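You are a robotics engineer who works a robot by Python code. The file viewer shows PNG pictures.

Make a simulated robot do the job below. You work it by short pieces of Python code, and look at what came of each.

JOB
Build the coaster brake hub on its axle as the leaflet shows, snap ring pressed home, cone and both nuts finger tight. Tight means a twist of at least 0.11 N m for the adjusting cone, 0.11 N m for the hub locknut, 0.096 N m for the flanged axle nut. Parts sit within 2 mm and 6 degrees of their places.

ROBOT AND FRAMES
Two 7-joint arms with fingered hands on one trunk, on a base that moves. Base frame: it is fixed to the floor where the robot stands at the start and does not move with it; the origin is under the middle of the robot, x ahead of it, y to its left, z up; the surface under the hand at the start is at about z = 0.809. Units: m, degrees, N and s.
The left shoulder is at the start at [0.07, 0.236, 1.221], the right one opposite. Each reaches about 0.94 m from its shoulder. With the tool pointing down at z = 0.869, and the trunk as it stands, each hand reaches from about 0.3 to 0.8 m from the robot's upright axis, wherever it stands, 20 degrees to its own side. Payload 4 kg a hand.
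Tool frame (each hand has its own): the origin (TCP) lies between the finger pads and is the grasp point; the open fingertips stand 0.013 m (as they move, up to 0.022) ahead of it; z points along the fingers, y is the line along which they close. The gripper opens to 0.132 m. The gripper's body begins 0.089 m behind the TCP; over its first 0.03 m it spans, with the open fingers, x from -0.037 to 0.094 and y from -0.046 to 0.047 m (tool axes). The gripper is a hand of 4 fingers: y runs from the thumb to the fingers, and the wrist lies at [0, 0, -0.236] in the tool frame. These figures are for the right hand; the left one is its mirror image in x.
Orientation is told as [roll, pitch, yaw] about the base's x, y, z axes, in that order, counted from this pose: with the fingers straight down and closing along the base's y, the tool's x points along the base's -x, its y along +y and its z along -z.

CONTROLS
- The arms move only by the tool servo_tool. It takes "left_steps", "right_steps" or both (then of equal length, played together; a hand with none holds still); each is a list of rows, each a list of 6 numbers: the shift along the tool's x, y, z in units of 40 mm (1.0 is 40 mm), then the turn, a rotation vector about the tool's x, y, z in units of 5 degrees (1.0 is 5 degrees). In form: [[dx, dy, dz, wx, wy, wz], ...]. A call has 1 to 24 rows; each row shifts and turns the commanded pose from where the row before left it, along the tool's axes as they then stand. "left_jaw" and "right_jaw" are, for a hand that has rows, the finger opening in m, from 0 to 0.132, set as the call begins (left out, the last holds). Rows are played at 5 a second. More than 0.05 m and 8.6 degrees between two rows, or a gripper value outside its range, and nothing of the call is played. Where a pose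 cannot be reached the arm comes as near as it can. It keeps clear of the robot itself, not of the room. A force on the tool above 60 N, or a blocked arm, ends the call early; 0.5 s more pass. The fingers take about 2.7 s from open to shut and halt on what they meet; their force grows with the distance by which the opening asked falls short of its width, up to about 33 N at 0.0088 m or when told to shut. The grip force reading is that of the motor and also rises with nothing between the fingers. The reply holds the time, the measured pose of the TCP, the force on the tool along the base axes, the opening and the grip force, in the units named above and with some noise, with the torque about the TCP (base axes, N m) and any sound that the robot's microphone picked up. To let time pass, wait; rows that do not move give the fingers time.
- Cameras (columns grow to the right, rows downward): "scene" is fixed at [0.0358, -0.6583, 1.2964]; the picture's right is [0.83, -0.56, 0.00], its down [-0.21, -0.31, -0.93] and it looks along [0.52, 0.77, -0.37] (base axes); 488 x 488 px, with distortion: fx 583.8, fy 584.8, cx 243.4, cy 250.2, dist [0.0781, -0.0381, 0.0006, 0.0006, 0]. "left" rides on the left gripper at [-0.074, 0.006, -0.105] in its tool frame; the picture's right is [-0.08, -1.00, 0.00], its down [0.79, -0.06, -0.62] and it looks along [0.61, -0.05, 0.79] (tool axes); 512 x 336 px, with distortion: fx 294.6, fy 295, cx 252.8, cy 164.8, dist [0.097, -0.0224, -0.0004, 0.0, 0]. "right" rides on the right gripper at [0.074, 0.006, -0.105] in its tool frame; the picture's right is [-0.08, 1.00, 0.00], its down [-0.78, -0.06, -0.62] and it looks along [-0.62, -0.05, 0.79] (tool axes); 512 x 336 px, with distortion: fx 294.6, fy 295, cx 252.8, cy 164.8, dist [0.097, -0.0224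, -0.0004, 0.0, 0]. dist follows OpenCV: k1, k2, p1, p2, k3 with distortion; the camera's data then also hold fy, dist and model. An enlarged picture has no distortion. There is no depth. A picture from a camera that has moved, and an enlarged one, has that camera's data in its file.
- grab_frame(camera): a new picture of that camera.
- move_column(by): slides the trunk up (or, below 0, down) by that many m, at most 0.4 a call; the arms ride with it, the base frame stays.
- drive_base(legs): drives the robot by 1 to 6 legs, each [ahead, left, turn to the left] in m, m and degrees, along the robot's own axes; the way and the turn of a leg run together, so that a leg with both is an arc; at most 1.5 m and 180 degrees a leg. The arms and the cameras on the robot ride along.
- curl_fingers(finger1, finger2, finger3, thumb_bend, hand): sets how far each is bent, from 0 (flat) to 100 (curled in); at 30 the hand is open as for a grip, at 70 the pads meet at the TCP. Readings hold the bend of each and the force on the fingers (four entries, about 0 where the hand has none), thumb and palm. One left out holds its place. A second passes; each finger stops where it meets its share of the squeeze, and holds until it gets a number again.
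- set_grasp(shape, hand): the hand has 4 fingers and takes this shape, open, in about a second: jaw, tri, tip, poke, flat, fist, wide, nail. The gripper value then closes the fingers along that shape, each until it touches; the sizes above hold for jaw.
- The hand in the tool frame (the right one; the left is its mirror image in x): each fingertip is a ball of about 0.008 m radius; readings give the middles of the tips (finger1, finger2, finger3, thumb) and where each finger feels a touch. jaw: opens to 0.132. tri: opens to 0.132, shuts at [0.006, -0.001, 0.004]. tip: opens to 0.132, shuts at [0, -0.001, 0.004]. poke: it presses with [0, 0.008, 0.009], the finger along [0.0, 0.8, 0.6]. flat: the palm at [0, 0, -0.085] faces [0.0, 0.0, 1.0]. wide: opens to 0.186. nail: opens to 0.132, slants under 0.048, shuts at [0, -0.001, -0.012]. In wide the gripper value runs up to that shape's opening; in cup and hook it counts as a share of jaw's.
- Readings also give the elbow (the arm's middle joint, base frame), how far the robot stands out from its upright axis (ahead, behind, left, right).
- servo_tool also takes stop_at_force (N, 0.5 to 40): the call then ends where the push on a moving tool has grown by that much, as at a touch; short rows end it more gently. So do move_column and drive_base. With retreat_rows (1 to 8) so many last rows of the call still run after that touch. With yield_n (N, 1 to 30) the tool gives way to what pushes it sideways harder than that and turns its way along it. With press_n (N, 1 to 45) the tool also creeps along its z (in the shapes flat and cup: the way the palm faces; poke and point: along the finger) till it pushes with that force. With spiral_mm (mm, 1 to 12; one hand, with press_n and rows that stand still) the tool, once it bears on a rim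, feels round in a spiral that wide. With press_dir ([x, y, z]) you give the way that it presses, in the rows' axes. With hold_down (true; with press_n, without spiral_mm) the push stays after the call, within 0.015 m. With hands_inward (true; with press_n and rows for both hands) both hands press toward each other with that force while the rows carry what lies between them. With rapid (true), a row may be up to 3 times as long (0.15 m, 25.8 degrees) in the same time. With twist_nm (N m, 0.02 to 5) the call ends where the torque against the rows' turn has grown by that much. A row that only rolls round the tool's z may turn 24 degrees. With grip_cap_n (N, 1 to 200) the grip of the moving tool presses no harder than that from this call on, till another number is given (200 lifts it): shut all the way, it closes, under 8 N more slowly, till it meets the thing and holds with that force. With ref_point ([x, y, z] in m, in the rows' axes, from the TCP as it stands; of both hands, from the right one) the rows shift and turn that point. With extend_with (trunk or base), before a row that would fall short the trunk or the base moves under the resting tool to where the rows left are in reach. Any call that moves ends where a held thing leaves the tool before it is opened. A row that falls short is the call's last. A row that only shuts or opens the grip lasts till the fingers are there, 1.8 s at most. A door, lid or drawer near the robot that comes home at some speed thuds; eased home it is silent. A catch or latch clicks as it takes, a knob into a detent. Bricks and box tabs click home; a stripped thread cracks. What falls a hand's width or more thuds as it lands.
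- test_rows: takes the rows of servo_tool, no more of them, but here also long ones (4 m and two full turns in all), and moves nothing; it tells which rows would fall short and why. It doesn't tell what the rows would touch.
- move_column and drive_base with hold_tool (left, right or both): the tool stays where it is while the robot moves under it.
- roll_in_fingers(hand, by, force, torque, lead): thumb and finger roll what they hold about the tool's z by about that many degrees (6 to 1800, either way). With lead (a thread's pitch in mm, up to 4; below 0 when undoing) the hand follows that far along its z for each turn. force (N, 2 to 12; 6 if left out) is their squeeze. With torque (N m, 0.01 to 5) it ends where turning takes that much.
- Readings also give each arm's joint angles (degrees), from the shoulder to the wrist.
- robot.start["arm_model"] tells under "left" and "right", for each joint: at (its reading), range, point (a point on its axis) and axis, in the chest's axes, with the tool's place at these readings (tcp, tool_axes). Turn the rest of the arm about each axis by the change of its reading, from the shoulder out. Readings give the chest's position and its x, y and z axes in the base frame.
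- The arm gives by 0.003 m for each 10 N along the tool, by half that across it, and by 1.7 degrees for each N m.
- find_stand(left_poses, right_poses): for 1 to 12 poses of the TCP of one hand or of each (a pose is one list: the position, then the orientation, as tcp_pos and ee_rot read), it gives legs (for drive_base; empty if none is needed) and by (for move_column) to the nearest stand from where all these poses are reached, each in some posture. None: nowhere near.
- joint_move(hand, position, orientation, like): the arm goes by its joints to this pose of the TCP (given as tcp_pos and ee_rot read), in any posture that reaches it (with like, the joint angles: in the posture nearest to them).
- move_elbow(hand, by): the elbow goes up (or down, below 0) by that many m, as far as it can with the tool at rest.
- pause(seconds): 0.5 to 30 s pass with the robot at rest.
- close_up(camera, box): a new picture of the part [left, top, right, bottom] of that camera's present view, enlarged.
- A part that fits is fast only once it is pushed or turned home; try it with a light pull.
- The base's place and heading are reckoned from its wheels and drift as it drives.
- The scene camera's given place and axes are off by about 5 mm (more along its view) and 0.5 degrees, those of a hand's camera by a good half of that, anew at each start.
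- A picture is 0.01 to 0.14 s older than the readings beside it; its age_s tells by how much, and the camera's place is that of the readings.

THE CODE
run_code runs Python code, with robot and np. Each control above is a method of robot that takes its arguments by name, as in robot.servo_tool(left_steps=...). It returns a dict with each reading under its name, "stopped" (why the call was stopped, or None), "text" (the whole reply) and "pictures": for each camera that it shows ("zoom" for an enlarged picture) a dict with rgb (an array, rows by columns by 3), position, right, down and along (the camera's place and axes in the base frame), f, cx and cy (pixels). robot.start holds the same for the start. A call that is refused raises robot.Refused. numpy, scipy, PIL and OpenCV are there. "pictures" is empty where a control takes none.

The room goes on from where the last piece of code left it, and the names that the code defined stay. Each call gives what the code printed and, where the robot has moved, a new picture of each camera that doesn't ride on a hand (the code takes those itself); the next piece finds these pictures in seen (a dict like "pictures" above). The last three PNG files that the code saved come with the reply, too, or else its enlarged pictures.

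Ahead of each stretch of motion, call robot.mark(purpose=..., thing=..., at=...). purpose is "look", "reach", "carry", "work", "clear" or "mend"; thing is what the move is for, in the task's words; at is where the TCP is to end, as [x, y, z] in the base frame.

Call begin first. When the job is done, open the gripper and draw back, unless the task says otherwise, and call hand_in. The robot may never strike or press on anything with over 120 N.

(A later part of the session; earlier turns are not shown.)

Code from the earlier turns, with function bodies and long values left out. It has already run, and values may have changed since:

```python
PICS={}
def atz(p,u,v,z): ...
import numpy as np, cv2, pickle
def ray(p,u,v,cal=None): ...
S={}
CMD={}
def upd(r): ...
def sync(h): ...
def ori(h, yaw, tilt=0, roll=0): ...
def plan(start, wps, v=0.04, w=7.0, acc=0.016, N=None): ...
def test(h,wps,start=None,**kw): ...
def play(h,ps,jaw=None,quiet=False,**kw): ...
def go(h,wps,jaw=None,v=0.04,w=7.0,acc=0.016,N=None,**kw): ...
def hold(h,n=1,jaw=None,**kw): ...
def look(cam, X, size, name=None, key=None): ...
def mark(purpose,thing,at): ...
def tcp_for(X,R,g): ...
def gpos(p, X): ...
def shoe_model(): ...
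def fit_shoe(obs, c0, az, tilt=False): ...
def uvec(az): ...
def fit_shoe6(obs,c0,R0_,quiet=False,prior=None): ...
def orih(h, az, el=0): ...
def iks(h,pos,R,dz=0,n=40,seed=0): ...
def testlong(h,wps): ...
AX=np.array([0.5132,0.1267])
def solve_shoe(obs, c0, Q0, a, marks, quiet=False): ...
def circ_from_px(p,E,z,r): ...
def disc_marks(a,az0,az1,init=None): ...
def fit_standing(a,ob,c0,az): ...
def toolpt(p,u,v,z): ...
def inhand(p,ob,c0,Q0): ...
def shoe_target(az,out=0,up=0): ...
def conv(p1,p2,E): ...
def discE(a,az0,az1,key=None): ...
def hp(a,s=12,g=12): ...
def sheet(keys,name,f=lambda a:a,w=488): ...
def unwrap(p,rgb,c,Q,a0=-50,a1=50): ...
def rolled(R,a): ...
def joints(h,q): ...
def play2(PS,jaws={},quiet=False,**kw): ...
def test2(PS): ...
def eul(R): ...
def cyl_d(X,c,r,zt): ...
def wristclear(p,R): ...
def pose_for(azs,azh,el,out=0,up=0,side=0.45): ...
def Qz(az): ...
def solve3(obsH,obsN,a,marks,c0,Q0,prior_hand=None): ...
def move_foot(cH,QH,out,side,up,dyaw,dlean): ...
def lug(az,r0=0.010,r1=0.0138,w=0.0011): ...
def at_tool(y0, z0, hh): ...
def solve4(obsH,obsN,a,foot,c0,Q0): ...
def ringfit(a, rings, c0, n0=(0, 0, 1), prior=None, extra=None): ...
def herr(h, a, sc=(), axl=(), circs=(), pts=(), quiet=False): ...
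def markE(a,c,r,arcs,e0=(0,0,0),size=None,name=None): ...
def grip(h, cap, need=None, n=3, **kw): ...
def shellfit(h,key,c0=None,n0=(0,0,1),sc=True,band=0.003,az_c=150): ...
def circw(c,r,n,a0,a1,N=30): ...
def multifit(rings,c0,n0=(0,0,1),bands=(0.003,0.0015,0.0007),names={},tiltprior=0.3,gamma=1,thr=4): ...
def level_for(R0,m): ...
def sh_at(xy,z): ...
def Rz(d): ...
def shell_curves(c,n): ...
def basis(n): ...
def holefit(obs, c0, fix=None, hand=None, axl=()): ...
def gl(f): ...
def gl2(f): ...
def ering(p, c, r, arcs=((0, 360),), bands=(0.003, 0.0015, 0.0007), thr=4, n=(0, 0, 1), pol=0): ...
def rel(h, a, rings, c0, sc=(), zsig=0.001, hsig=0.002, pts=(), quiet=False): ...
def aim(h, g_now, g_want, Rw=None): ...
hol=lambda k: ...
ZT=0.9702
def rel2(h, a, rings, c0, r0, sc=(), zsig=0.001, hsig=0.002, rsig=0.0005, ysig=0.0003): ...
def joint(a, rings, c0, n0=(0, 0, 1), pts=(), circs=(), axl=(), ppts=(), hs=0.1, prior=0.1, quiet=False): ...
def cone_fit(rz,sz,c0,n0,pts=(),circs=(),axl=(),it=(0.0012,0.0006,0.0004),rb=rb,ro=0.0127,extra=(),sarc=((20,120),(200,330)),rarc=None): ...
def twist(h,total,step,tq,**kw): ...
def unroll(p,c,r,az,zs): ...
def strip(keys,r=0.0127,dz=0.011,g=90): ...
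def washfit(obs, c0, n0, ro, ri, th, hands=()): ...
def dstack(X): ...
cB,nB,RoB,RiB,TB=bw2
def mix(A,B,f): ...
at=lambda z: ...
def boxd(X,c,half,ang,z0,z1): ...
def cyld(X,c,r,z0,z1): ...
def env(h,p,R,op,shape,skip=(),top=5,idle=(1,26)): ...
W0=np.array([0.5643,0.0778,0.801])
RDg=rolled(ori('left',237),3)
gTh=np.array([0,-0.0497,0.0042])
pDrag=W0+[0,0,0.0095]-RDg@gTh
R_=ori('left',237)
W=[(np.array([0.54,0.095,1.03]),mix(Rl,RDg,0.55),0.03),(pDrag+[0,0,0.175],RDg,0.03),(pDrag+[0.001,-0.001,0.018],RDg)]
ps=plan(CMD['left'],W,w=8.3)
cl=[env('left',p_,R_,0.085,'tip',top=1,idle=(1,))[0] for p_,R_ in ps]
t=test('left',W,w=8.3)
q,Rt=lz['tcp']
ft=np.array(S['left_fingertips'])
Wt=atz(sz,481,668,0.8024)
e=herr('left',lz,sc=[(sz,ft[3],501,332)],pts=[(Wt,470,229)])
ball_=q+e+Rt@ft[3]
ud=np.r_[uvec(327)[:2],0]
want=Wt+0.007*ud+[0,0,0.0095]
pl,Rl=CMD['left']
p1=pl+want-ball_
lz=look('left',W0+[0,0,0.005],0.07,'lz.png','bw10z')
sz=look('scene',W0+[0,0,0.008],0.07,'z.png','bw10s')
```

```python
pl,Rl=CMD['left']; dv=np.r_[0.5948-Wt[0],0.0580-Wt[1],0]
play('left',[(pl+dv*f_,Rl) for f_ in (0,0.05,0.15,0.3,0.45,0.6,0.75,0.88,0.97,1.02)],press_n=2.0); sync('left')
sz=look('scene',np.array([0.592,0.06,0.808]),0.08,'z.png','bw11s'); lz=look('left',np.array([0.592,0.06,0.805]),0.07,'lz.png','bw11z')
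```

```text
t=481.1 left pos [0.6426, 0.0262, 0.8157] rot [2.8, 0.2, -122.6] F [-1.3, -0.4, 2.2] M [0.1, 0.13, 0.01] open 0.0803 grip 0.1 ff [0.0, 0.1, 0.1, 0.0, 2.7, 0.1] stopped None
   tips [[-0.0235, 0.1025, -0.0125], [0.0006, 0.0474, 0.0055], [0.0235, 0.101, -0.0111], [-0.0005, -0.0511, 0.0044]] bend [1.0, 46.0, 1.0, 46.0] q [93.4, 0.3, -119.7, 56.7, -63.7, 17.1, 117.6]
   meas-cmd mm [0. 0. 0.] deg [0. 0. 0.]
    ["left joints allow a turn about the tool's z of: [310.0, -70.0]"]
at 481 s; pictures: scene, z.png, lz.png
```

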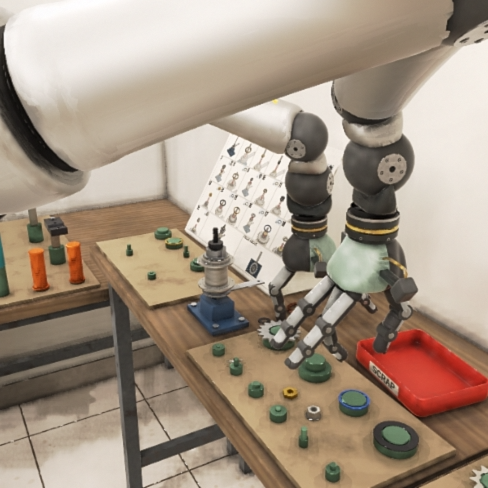

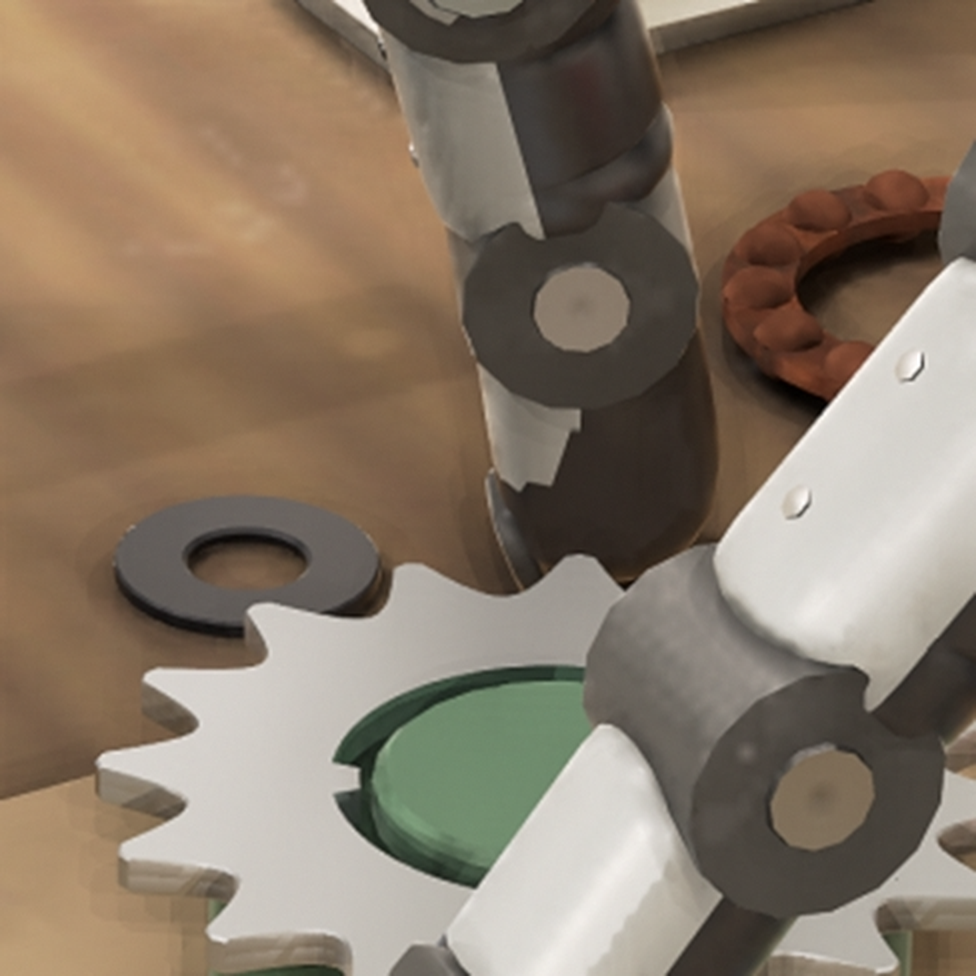

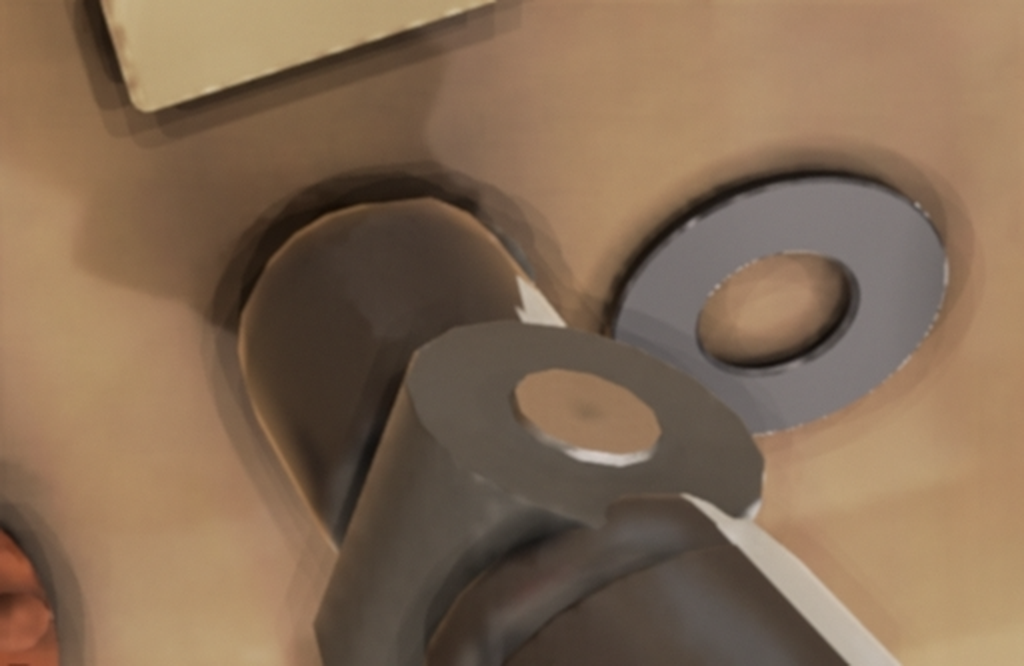

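```python
lz=PICS['bw11z']; sz=PICS['bw11s']; q,Rt=lz['tcp']; ft=np.array(S['left_fingertips']); Wt=atz(sz,248,557,0.8024); print(Wt)
e=herr('left',lz,sc=[(sz,ft[3],603,473)],pts=[(Wt,778,313)])
ball_=q+e+Rt@ft[3]; print('ball',ball_)
TG=np.array([0.5945,0.0582,0.8024]); dv=TG-Wt; ud=dv/np.linalg.norm(dv); print(dv*1000)
pl,Rl=CMD['left']; b0=Wt-ud*0.0185; mv=np.r_[(b0-ball_)[:2],0]+Rt@np.array([0,-0.0015,0])*[1,1,0]
print(env('left',pl+mv,Rl,0.08,'tip',idle=(1,)))
push=np.linalg.norm(dv)+0.0185-0.0155+0.001
ps=[(pl+[0,0,0.004],Rl),(pl+mv*0.15+[0,0,0.009],Rl),(pl+mv*0.5+[0,0,0.010],Rl),(pl+mv*0.85+[0,0,0.009],Rl),(pl+mv+[0,0,0.007],Rl),(pl+mv+[0,0,0.003],Rl),(pl+mv+[0,0,0.0009],Rl)]
play('left',ps)
sz=look('scene',np.array([0.575,0.07,0.808]),0.08,'z.png','bw12s'); lz=look('left',np.array([0.57,0.074,0.805]),0.07,'lz.png','bw12z')
```

```text
[0.5754 0.0706 0.8024]
hand err [-0.2  0.9  1.6] res [-0.08 -0.09] 0.09
ball [0.5993 0.0541 0.8104]
[ 19.067  -12.3518   0.    ]
[(6.4, 'plate', 'th'), (8.0, 'flange', 'th'), (8.1, 'bolt', 'th'), (10.2, 'arm', 'th'), (12.8, 'block', 'th')]
t=482.9 left pos [0.6042, 0.0542, 0.8167] rot [3.0, 0.1, -122.6] F [0.3, -0.9, 0.3] M [-0.01, 0.02, 0.0] open 0.0798 grip 0.1 ff [0.1, 0.1, 0.0, 0.1, 0.0, 0.0] stopped None
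   tips [[-0.0235, 0.1025, -0.0125], [0.0006, 0.0474, 0.0055], [0.0235, 0.101, -0.0111], [0.0, -0.0482, 0.0039]] bend [1.0, 46.0, 1.0, 46.0] q [94.6, 10.2, -116.1, 74.0, -64.1, 9.1, 123.0]
   meas-cmd mm [2.3 0.7 0.1] deg [-0.19 -0.11 -0.  ]
    ["left joints allow a turn about the tool's z of: [310.0, -60.0]"]
at 483 s; pictures: scene, z.png, lz.png
```

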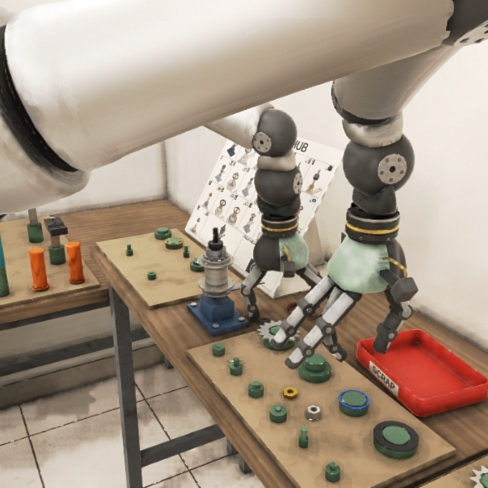

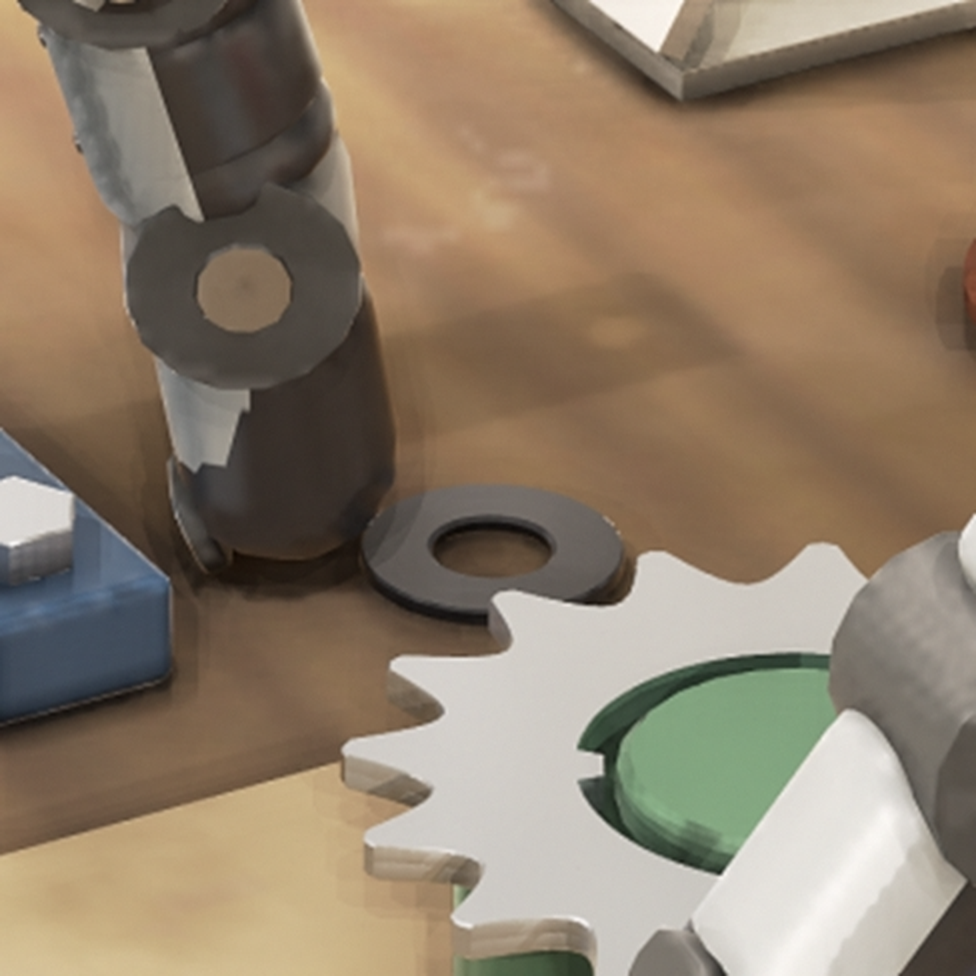

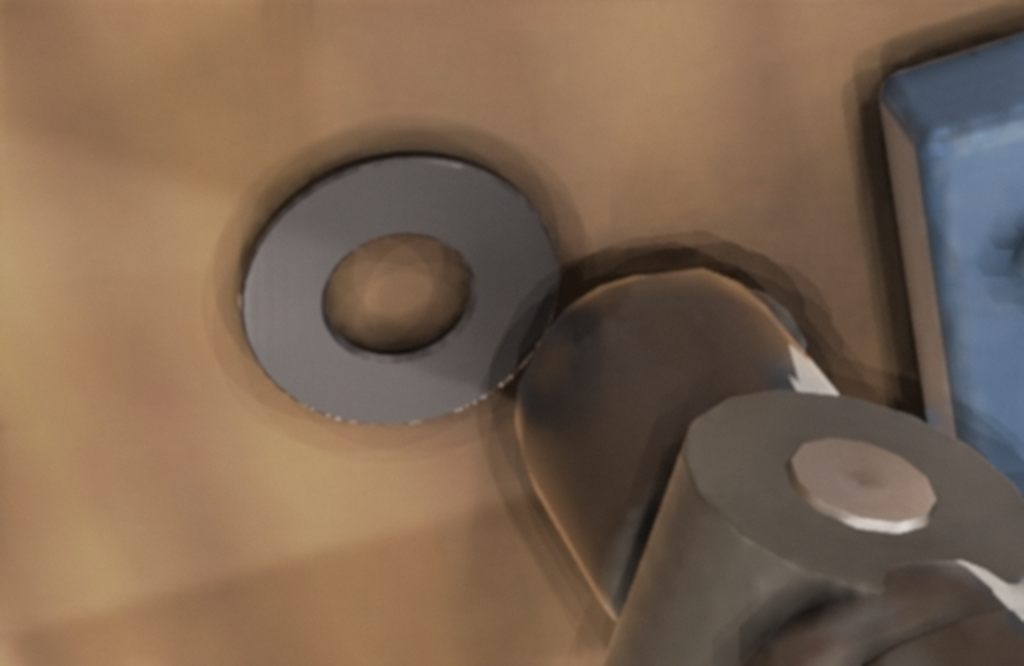

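```python
lz=PICS['bw12z']; sz=PICS['bw12s']; q,Rt=lz['tcp']; ft=np.array(S['left_fingertips']); Wt=atz(sz,493,546,0.8024)
e=herr('left',lz,sc=[(sz,ft[3],281,445)],pts=[(Wt,398,297)])
ball_=q+e+Rt@ft[3]; un=np.array([-ud[1],ud[0],0]); d=ball_-Wt; print('ball along, across, height',d@ud*1000,d@un*1000,(ball_[2]-0.801)*1000)
pl,Rl=CMD['left']; side=-(d@un)*un*0.8; L=np.linalg.norm(TG-Wt)-(d@ud)-0.015
dz=np.array([0,0,min(0,0.8103-ball_[2])])
play('left',[(pl+side+dz+ud*L*f_,Rl) for f_ in (0.0,0.1,0.22,0.36,0.5,0.64,0.78,0.9,1.0)])
sz=look('scene',np.array([0.588,0.062,0.808]),0.08,'z.png','bw13s'); lz=look('left',np.array([0.588,0.062,0.805]),0.07,'lz.png','bw13z')
```

```text
hand err [-1.7  1.2  0.7] res [0.56 0.13] 0.56
ball along, across, height -16.970215414050642 1.6595874331938232 10.013756444891108
t=485.1 left pos [0.6238, 0.0387, 0.8147] rot [2.9, 0.2, -122.6] F [-0.1, 0.2, 0.3] M [0.01, -0.01, 0.02] open 0.0803 grip 0.1 ff [0.1, 0.0, 0.0, 0.0, 0.3, 0.0] stopped None
   tips [[-0.0235, 0.1025, -0.0125], [0.0006, 0.0474, 0.0055], [0.0235, 0.101, -0.0111], [0.0001, -0.0499, 0.0025]] bend [1.0, 46.0, 1.0, 46.0] q [93.7, 5.5, -116.7, 65.6, -64.6, 12.1, 120.1]
   meas-cmd mm [ 1.8 -0.2 -1.2] deg [-0.05 -0.08 -0.  ]
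    ["left joints allow a turn about the tool's z of: [310.0, -60.0]"]
at 485 s; pictures: scene, z.png, lz.png
```

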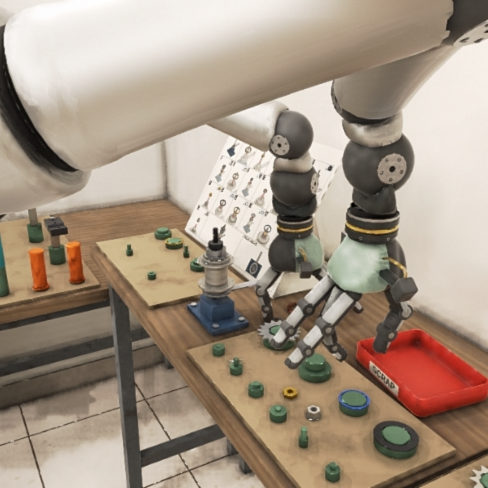

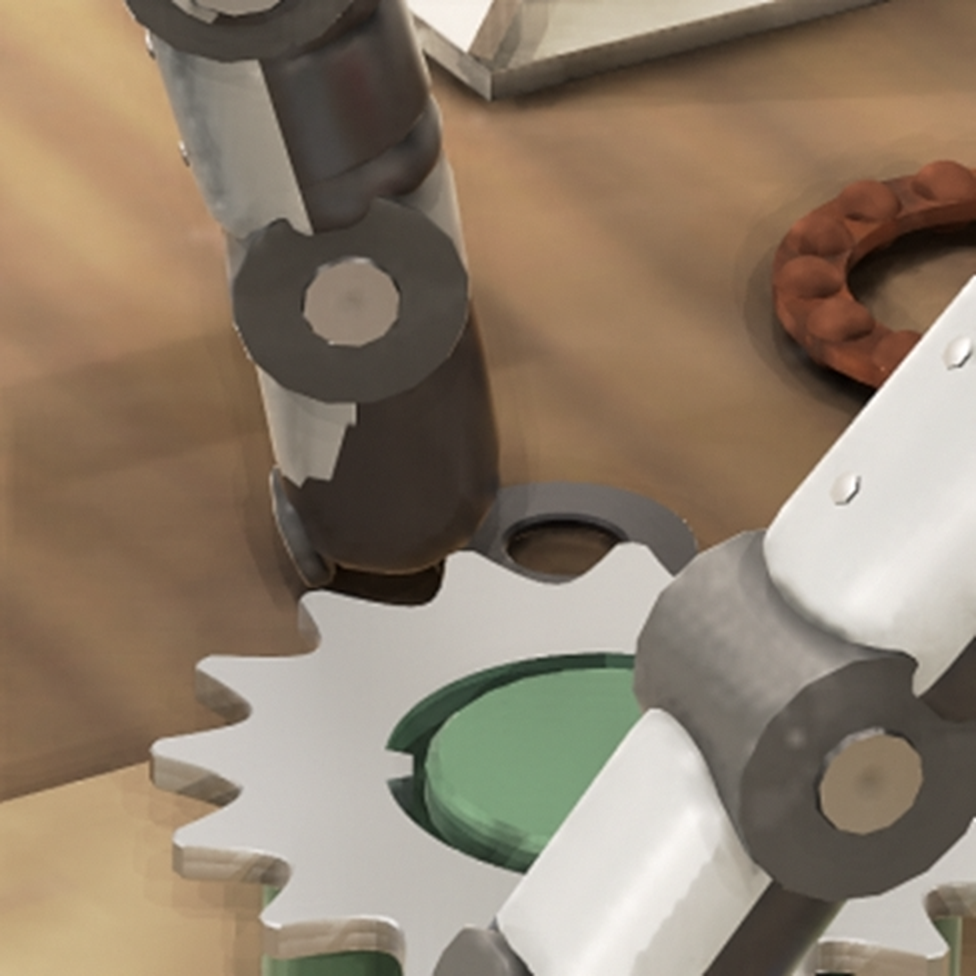

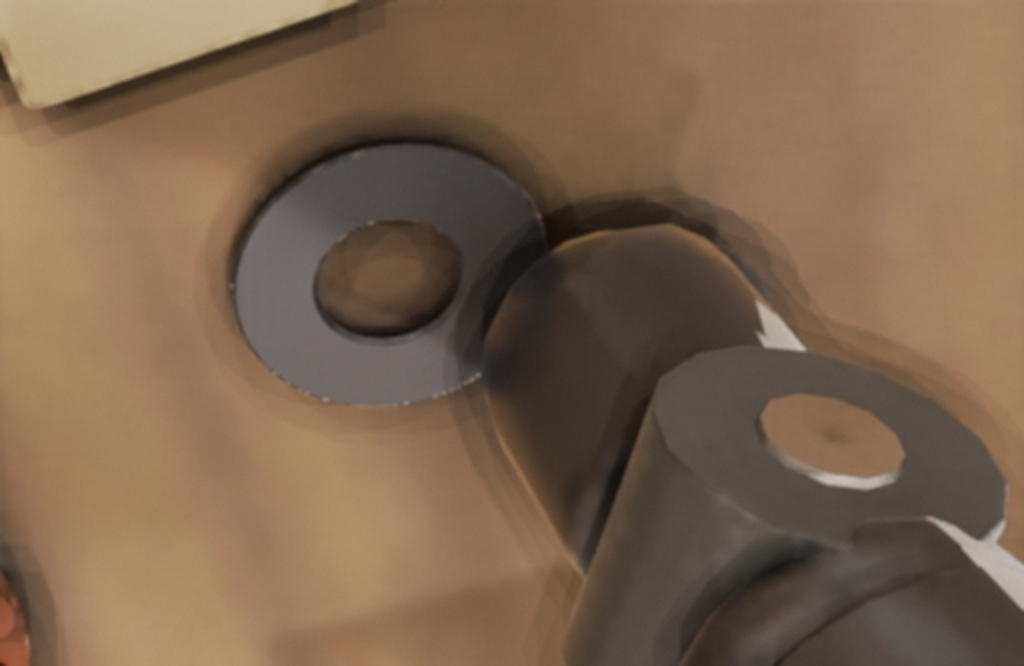

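```python
lz=PICS['bw13z']; sz=PICS['bw13s']; q,Rt=lz['tcp']; ft=np.array(S['left_fingertips']); Wt=atz(sz,567,548,0.8024)
e=herr('left',lz,sc=[(sz,ft[3],382,457)],pts=[(Wt,389,280)]); print(Wt)
RN=rolled(ori('left',236),0.5); gN=np.array([0,-0.0020,-0.005]); pl,Rl=CMD['left']
pT=tcp_for(Wt,RN,gN)+(pl-q-e); print(env('left',tcp_for(Wt,RN,gN),RN,0.021,'nail'))
ps=[(pl+[0,0,0.004]-ud*0.001,Rl)]+[(np.r_[pl[:2]+(pT-pl)[:2]*f_,z_],mix(Rl,RN,f_)) for f_,z_ in ((0.1,0.823),(0.25,0.824),(0.42,0.823),(0.6,0.821),(0.76,0.818),(0.9,0.814),(1,0.810),(1,pT[2]+0.008))]
play('left',ps,jaw=0.021)
lz=look('left',Wt+[0,0,0.004],0.075,'lz.png','bw14z'); sz=look('scene',Wt+[0,0,0.012],0.09,'z.png','bw14s')
```

```text
hand err [-1.7  1.   1.5] res [-0.19 -0.09] 0.19
[0.5933 0.058  0.8024]
[(4.4, 'block', 'th'), (5.8, 'plate', 'th'), (6.5, 'rboard', 'f2'), (7.1, 'rusty', 'idle26'), (10.0, 'bolt', 'th')]
t=487.4 left pos [0.5948, 0.0568, 0.8061] rot [0.7, -0.3, -124.4] F [-0.2, -1.5, 0.2] M [0.0, -0.01, 0.0] open 0.0213 grip 0.0 ff [0.0, 0.1, 0.1, 0.0, 0.0, 0.0] stopped None
   tips [[-0.0234, 0.1005, -0.0112], [-0.0004, 0.0177, -0.0104], [0.0232, 0.0995, -0.0102], [-0.0001, -0.0223, -0.0117]] bend [2.0, 70.0, 3.0, 52.0] q [93.9, 8.7, -118.0, 72.2, -64.0, 11.3, 121.0]
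   meas-cmd mm [-0.1  0.7  1. ] deg [-0.36  0.   -0.4 ]
    ["left joints allow a turn about the tool's z of: [310.0, -60.0]"]
at 487 s; pictures: scene, lz.png, z.png
```

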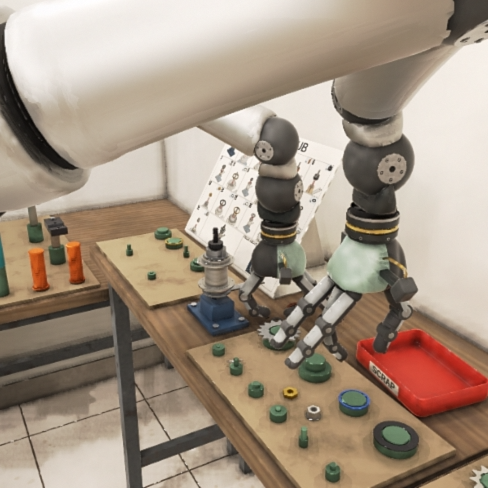

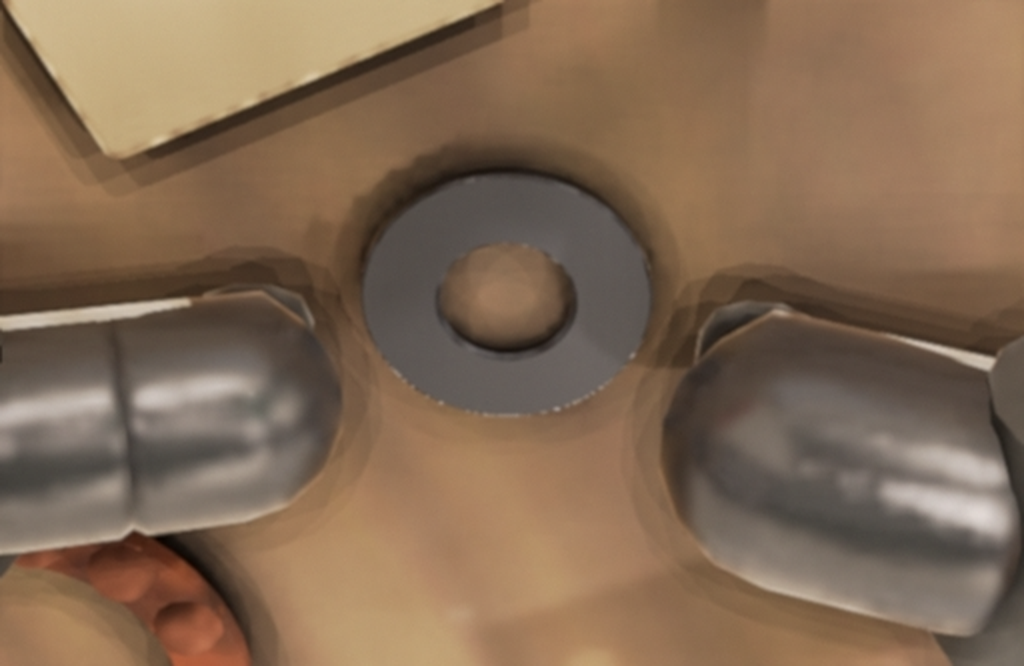

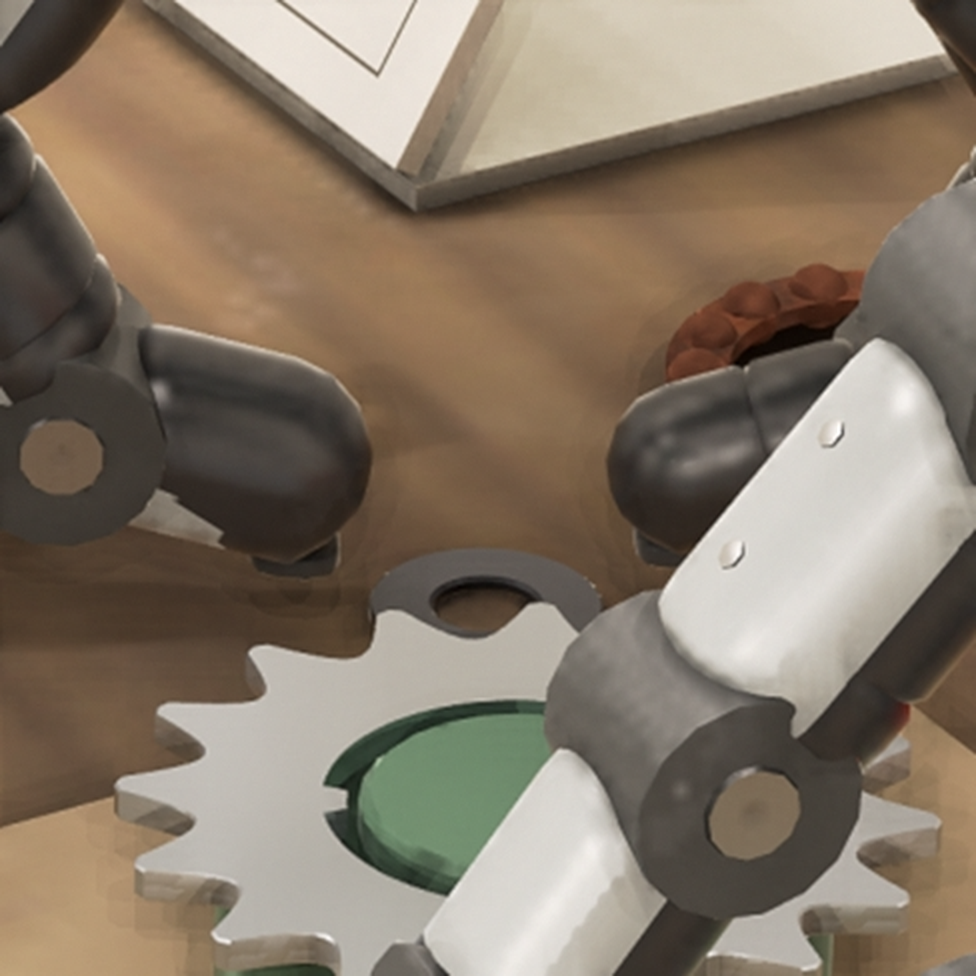

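```python
lz=PICS['bw14z']; sz=PICS['bw14s']; q,Rt=lz['tcp']; ft=np.array(S['left_fingertips']); Wt=atz(sz,485,602,0.8024)
e=herr('left',lz,sc=[(sz,ft[3],268,457),(sz,ft[1],695,466)],pts=[(Wt,507,301)]); g=Rt.T@(Wt-q-e); print(g*1000)
pl,Rl=CMD['left']; p1=aim('left',g,np.array([0,-0.0016,-0.0035])); print((p1-pl)*1000)
play('left',[(np.r_[p1[:2],p1[2]+d],Rl) for d in (0.004,0.0015,0)])
r=hold('left',5,press_n=3); sync('left')
lz=look('left',Wt+[0,0,0.004],0.075,'lz.png','bw15z')
```

```text
hand err [0.2 0.4 0.6] res [-0.29 -0.03  0.04  0.02] 0.29
[ 0.6785 -1.7025  4.2388]
[ 0.3605  0.5622 -7.7487]
t=488.4 left pos [0.5962, 0.0562, 0.7987] rot [0.7, -0.3, -124.4] F [0.1, 0.4, -0.1] M [-0.02, 0.0, 0.0] open 0.0208 grip 0.0 ff [0.0, 0.0, 0.0, 0.0, 0.0, 0.0] stopped None
   tips [[-0.0227, 0.1007, -0.0094], [-0.0004, 0.0177, -0.0104], [0.0225, 0.1031, -0.0122], [0.0001, -0.0196, -0.0119]] bend [2.0, 70.0, 1.0, 53.0] q [93.1, 8.5, -118.2, 71.3, -63.5, 11.1, 120.5]
   meas-cmd mm [ 0.9 -0.5  1.3] deg [-0.36  0.   -0.4 ]
    ["left joints allow a turn about the tool's z of: [310.0, -60.0]"]
t=489.6 left pos [0.5983, 0.0577, 0.796] rot [0.7, -0.2, -124.4] F [-0.8, 1.3, 3.0] M [0.05, 0.04, -0.03] open 0.0212 grip 0.1 ff [0.0, 0.4, 0.0, 0.0, 3.0, 0.0] stopped None
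   tips [[-0.0227, 0.1007, -0.0094], [-0.0004, 0.0177, -0.0104], [0.0225, 0.1031, -0.0122], [0.0001, -0.02, -0.0132]] bend [2.0, 70.0, 1.0, 53.0] q [92.9, 8.4, -118.3, 71.0, -63.5, 11.1, 120.4]
   meas-cmd mm [0. 0. 0.] deg [0. 0. 0.]
    ["left joints allow a turn about the tool's z of: [310.0, -60.0]"]
at 490 s; pictures: scene, lz.png
```

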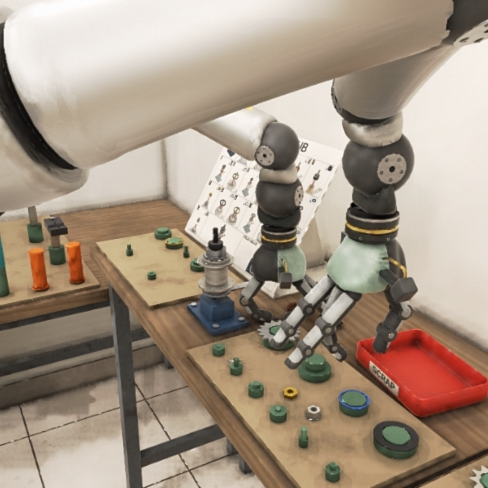

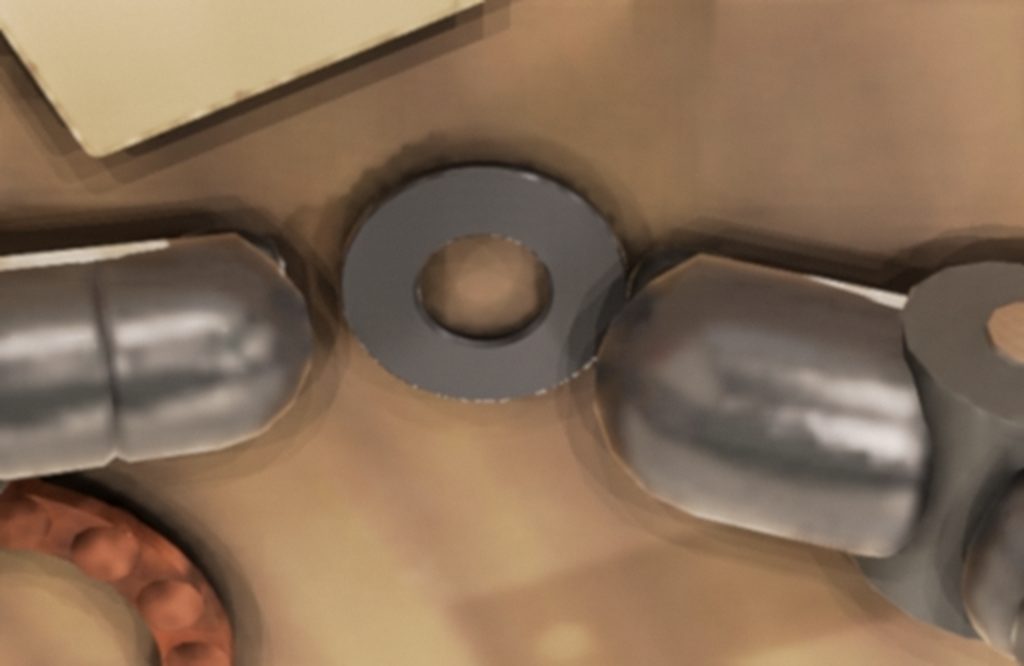

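```python
lz=PICS['bw15z']; q,Rt=lz['tcp']
def inplane(p,u,v,zt):
    q,Rt=p['tcp']; dp=p.get('dp'); p['dp']=np.zeros(6); o,d=ray(p,u,v); o=Rt.T@(o-q); d=Rt.T@d
    if dp is not None: p['dp']=dp
    return o+d*(zt-o[2])/d[2]
print(inplane(lz,484,289,-0.0048)*1000, inplane(PICS['bw14z'],507,301,0.0042)*1000)
E1,c1=ering(lz,atz(lz,484,289,0.801),RoB,arcs=[(0,110),(190,360)],bands=(0.001,0.0005)); print(Rt.T@(c1-q)*1000)
```

```text
[-1.3123 -1.8315 -4.8   ] [ 0.6309 -1.5013  4.2   ]
[-2.4172 -1.8515 -6.5379]
at 490 s; pictures: none, as the robot has not moved
```

```python
pl,Rl=CMD['left']; p1=pl+Rl@np.array([-0.0020,0.0,0])
play('left',[(pl+Rl@np.array([-0.001,0,-0.0012]),Rl),(p1+[0,0,0.0008],Rl),(p1,Rl)])
lz=look('left',Wt+[0,0,0.004],0.075,None,'bw16z'); q,Rt=lz['tcp']
E1,c1=ering(lz,q+Rt@np.array([0,-0.0018,-0.006]),RoB,arcs=[(0,110),(190,360)],bands=(0.002,0.001,0.0005)); gg=Rt.T@(c1-q); print(gg*1000)
if abs(gg[0])<0.0014:
    hold('left',5,jaw=0.0,grip_cap_n=5,press_n=3); sync('left'); print(S.get('left_touch'))
lz=look('left',Wt+[0,0,0.004],0.075,'lz.png','bw17z')
```

```text
t=490.4 left pos [0.5961, 0.0557, 0.7965] rot [0.7, -0.2, -124.4] F [-0.1, 1.3, 5.0] M [0.06, 0.08, -0.03] open 0.0211 grip 0.2 ff [0.1, 0.0, 0.0, 0.0, 4.9, 0.1] stopped None
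   tips [[-0.0227, 0.1007, -0.0094], [0.0, 0.0187, -0.0111], [0.0225, 0.1031, -0.0122], [0.0001, -0.02, -0.0132]] bend [2.0, 69.0, 1.0, 53.0] q [92.9, 8.4, -118.1, 71.2, -63.6, 10.9, 120.6]
   meas-cmd mm [-1.1 -0.3  0.5] deg [0. 0. 0.]
    ["left joints allow a turn about the tool's z of: [310.0, -60.0]"]
[-1.0568 -1.5079 -6.3052]
t=491.7 left pos [0.5961, 0.0554, 0.7982] rot [1.4, -0.2, -124.2] F [1.5, -1.0, 4.8] M [-0.27, -0.39, 0.0] open 0.015 grip 4.5 ff [2.9, 3.6, 1.7, 0.0, 3.6, 0.0] stopped None
   tips [[-0.0232, 0.095, -0.0054], [0.0002, 0.0142, -0.0114], [0.0229, 0.0961, -0.0056], [-0.0003, -0.0177, -0.0117]] bend [8.0, 71.0, 7.0, 54.0] q [93.0, 8.8, -117.8, 71.9, -63.1, 10.3, 120.9]
   meas-cmd mm [0. 0. 0.] deg [0. 0. 0.]
    ["left joints allow a turn about the tool's z of: [310.0, -60.0]"]
[[-0.0233, 0.095, 0.0001], [-0.0006, 0.0096, -0.004], [0.0232, 0.096, -0.0006], [-0.0006, -0.0119, -0.0029]]
at 492 s; pictures: scene, lz.png
```

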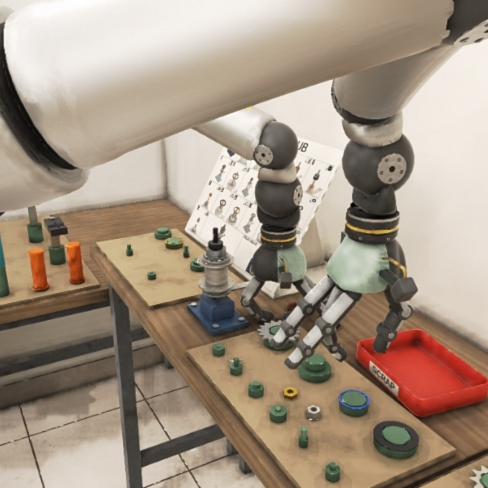

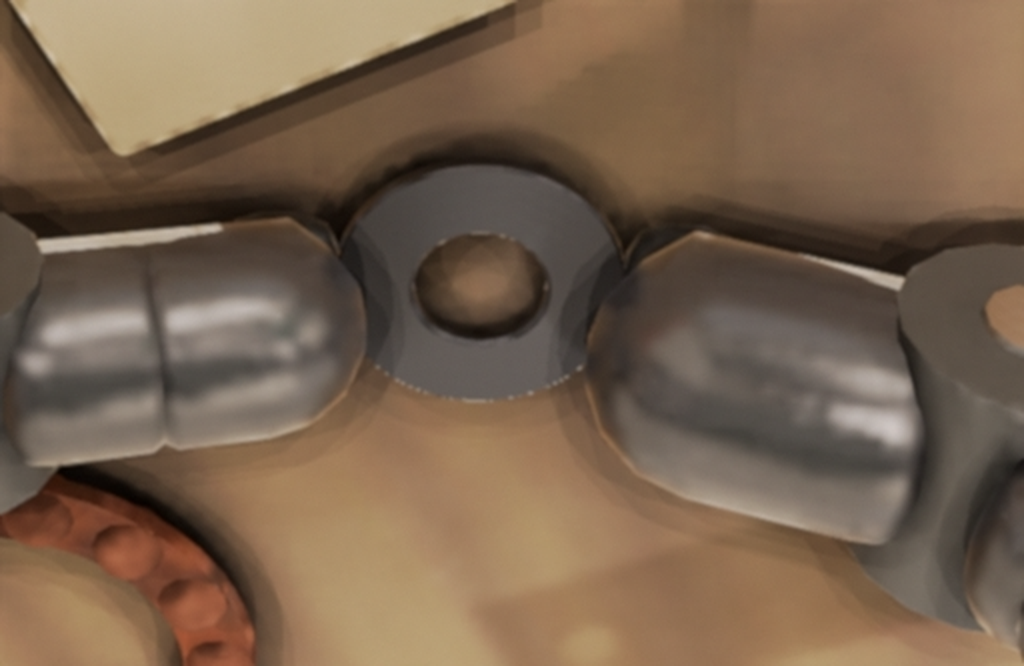

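```python
pl,Rl=CMD['left']; mark('carry','black washer',np.r_[AX,0.945])
play('left',[(pl+[0,0,d],Rl) for d in (0.003,0.009,0.016,0.02)])
lz=look('left',Wt+[0,0,0.022],0.06,'lz.png','bw18z'); sz=look('scene',Wt+[0,0,0.022],0.06,'z.png','bw18s'); print(S.get('left_touch'))
```

```text
t=492.9 left pos [0.5956, 0.0549, 0.8164] rot [0.9, -0.2, -124.2] F [0.3, 0.7, 0.0] M [0.01, -0.01, -0.01] open 0.015 grip 5.1 ff [0.1, 3.7, 0.1, 0.1, 3.7, 0.0] stopped None
   tips [[-0.0229, 0.0919, -0.0035], [0.0002, 0.0142, -0.0114], [0.0232, 0.0924, -0.0033], [-0.0003, -0.0177, -0.0117]] bend [11.0, 71.0, 11.0, 54.0] q [94.6, 9.3, -116.8, 73.0, -65.1, 11.3, 121.1]
   meas-cmd mm [-0.5 -0.5 -1.8] deg [ 0.28  0.41 -0.  ]
    ["left joints allow a turn about the tool's z of: [310.0, -60.0]"]
[None, [0.0001, 0.0099, -0.0043], None, [0.0007, -0.0127, -0.0028]]
at 493 s; pictures: scene, lz.png, z.png
```

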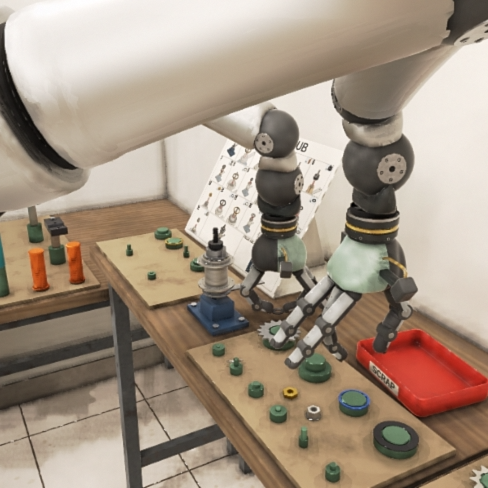

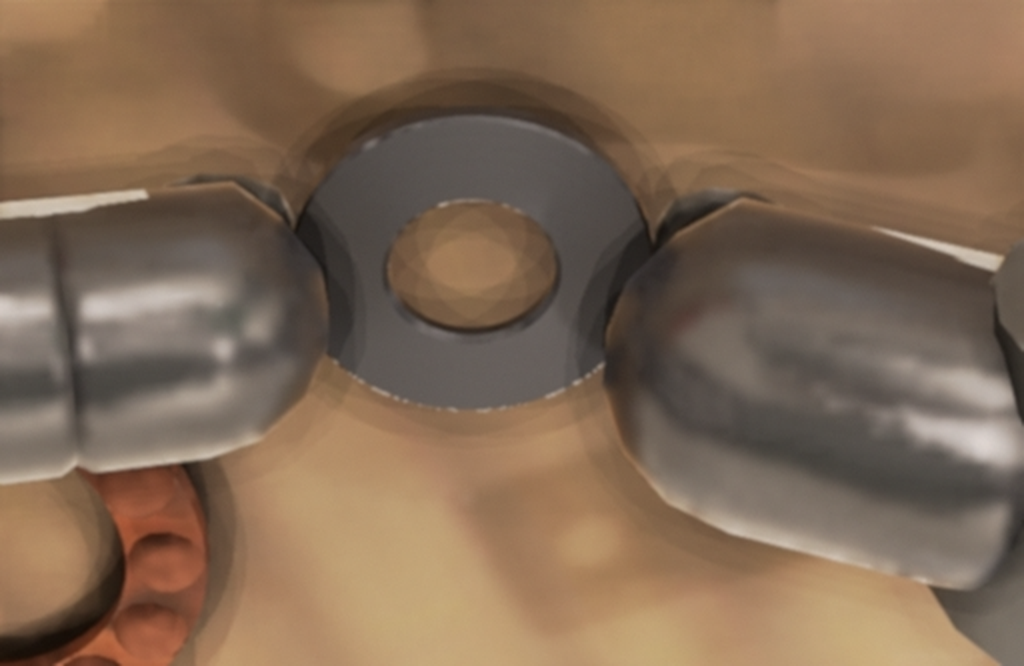

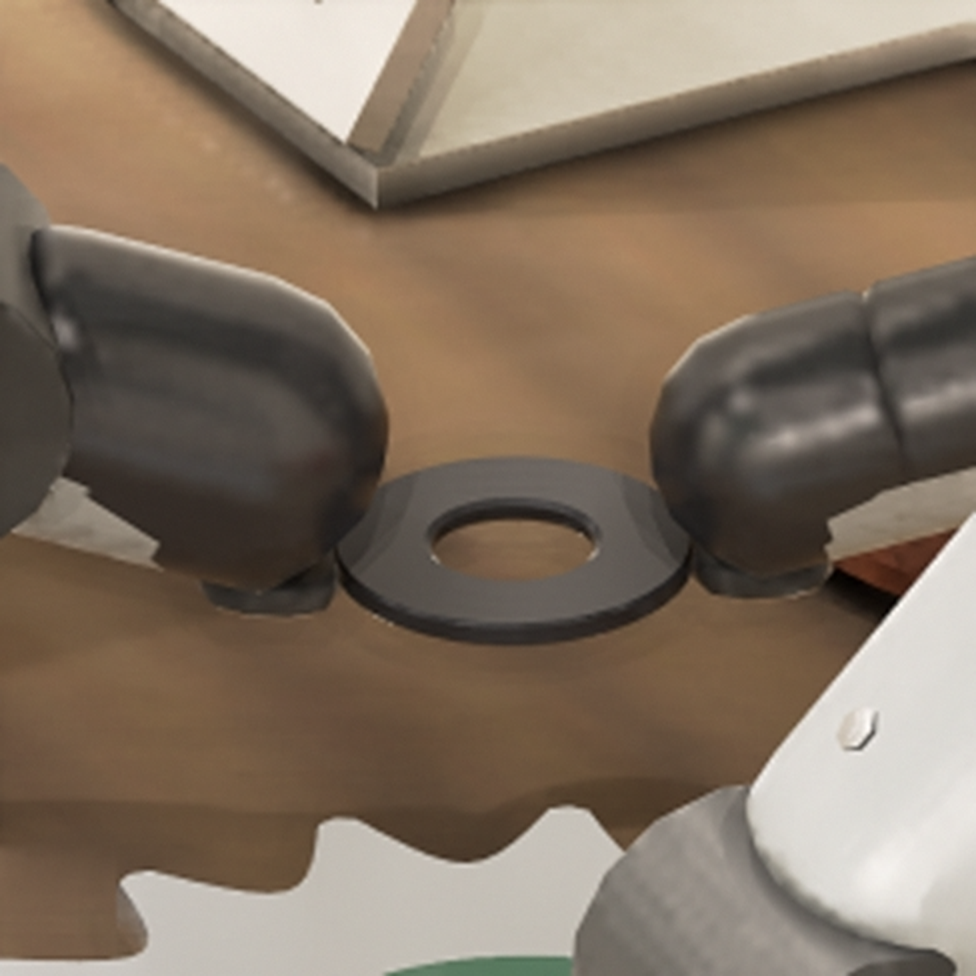

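```python
lz=PICS['bw18z']; q,Rt=lz['tcp']
E1,c1=ering(lz,q+Rt@np.array([-0.001,-0.0014,-0.005]),RiB,bands=(0.001,0.0005)); print(Rt.T@(c1-q)*1000, inplane(lz,472,268,-0.005)*1000)
gN=inplane(lz,472,268,-0.005); pl,Rl=CMD['left']; RN=ori('left',236)
at=lambda z:tcp_for(np.r_[AX,z],RN,gN)
W=[(pl+[0.008,-0.005,0.08],RN,0.03),(np.array([0.585,0.062,0.995]),RN,0.025),(at(0.992),RN,0.005),(at(ZT+0.0014+0.005),RN)]
ps=plan(CMD['left'],W,acc=0.012); cl=[env('left',p_,R_,0.015,'nail',top=1)[0] for p_,R_ in ps]; print(len(ps),cl); t=test('left',W,acc=0.012)
```

```text
[ 2.4177 -0.9683 -1.4424] [-0.1959 -0.6864 -5.    ]
13 [(9.1, 'flange', 'th'), (11.6, 'flange', 'th'), (16.0, 'flange', 'th'), (32.3, 'driver', 'th'), (38.6, 'axle', 'th'), (45.7, 'axle', 'th'), (49.3, 'axle', 'th'), (37.3, 'axle', 'th'), (24.9, 'axle', 'th'), (20.4, 'axle', 'th'), (20.3, 'axle', 'th'), (13.8, 'axle', 'th'), (7.9, 'axle', 'th')]
every row is in reach
left fingertips at the last pose, as now bent (base frame): [[0.578, 0.056, 0.973], [0.527, 0.118, 0.982], [0.604, 0.094, 0.973], [0.5, 0.136, 0.983]]
at 493 s; pictures: scene
```

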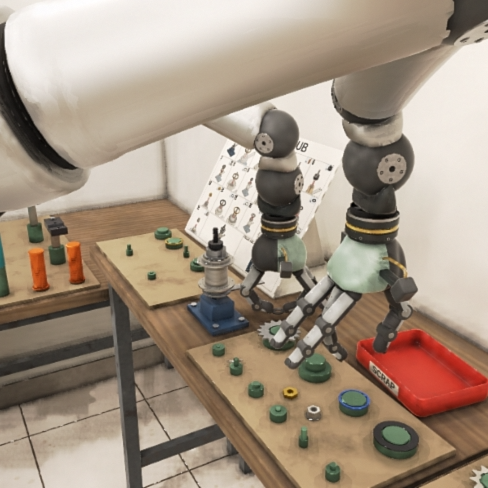

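```python
go('left',W,acc=0.012)
lz=look('left',np.r_[AX,0.972],0.055,'lz.png','bw19z'); sz=look('scene',np.r_[AX,0.972],0.055,'z.png','bw19s')
```

```text
t=495.8 left pos [0.5149, 0.1272, 0.971] rot [-0.7, 0.0, -124.4] F [0.5, -0.3, 0.4] M [-0.05, 0.01, 0.01] open 0.0149 grip 5.2 ff [0.0, 3.7, 0.0, 0.1, 3.5, 0.1] stopped None
   tips [[-0.0229, 0.0919, -0.0035], [0.0002, 0.0142, -0.0114], [0.0232, 0.0924, -0.0033], [-0.0003, -0.0177, -0.0117]] bend [11.0, 71.0, 12.0, 54.0] q [119.2, 25.0, -118.8, 105.1, -68.6, 21.5, 133.1]
   meas-cmd mm [ 1.   0.7 -0.6] deg [ 0.39  0.58 -0.4 ]
    ["left joints allow a turn about the tool's z of: [310.0, -40.0]"]
at 496 s; pictures: scene, lz.png, z.png
```

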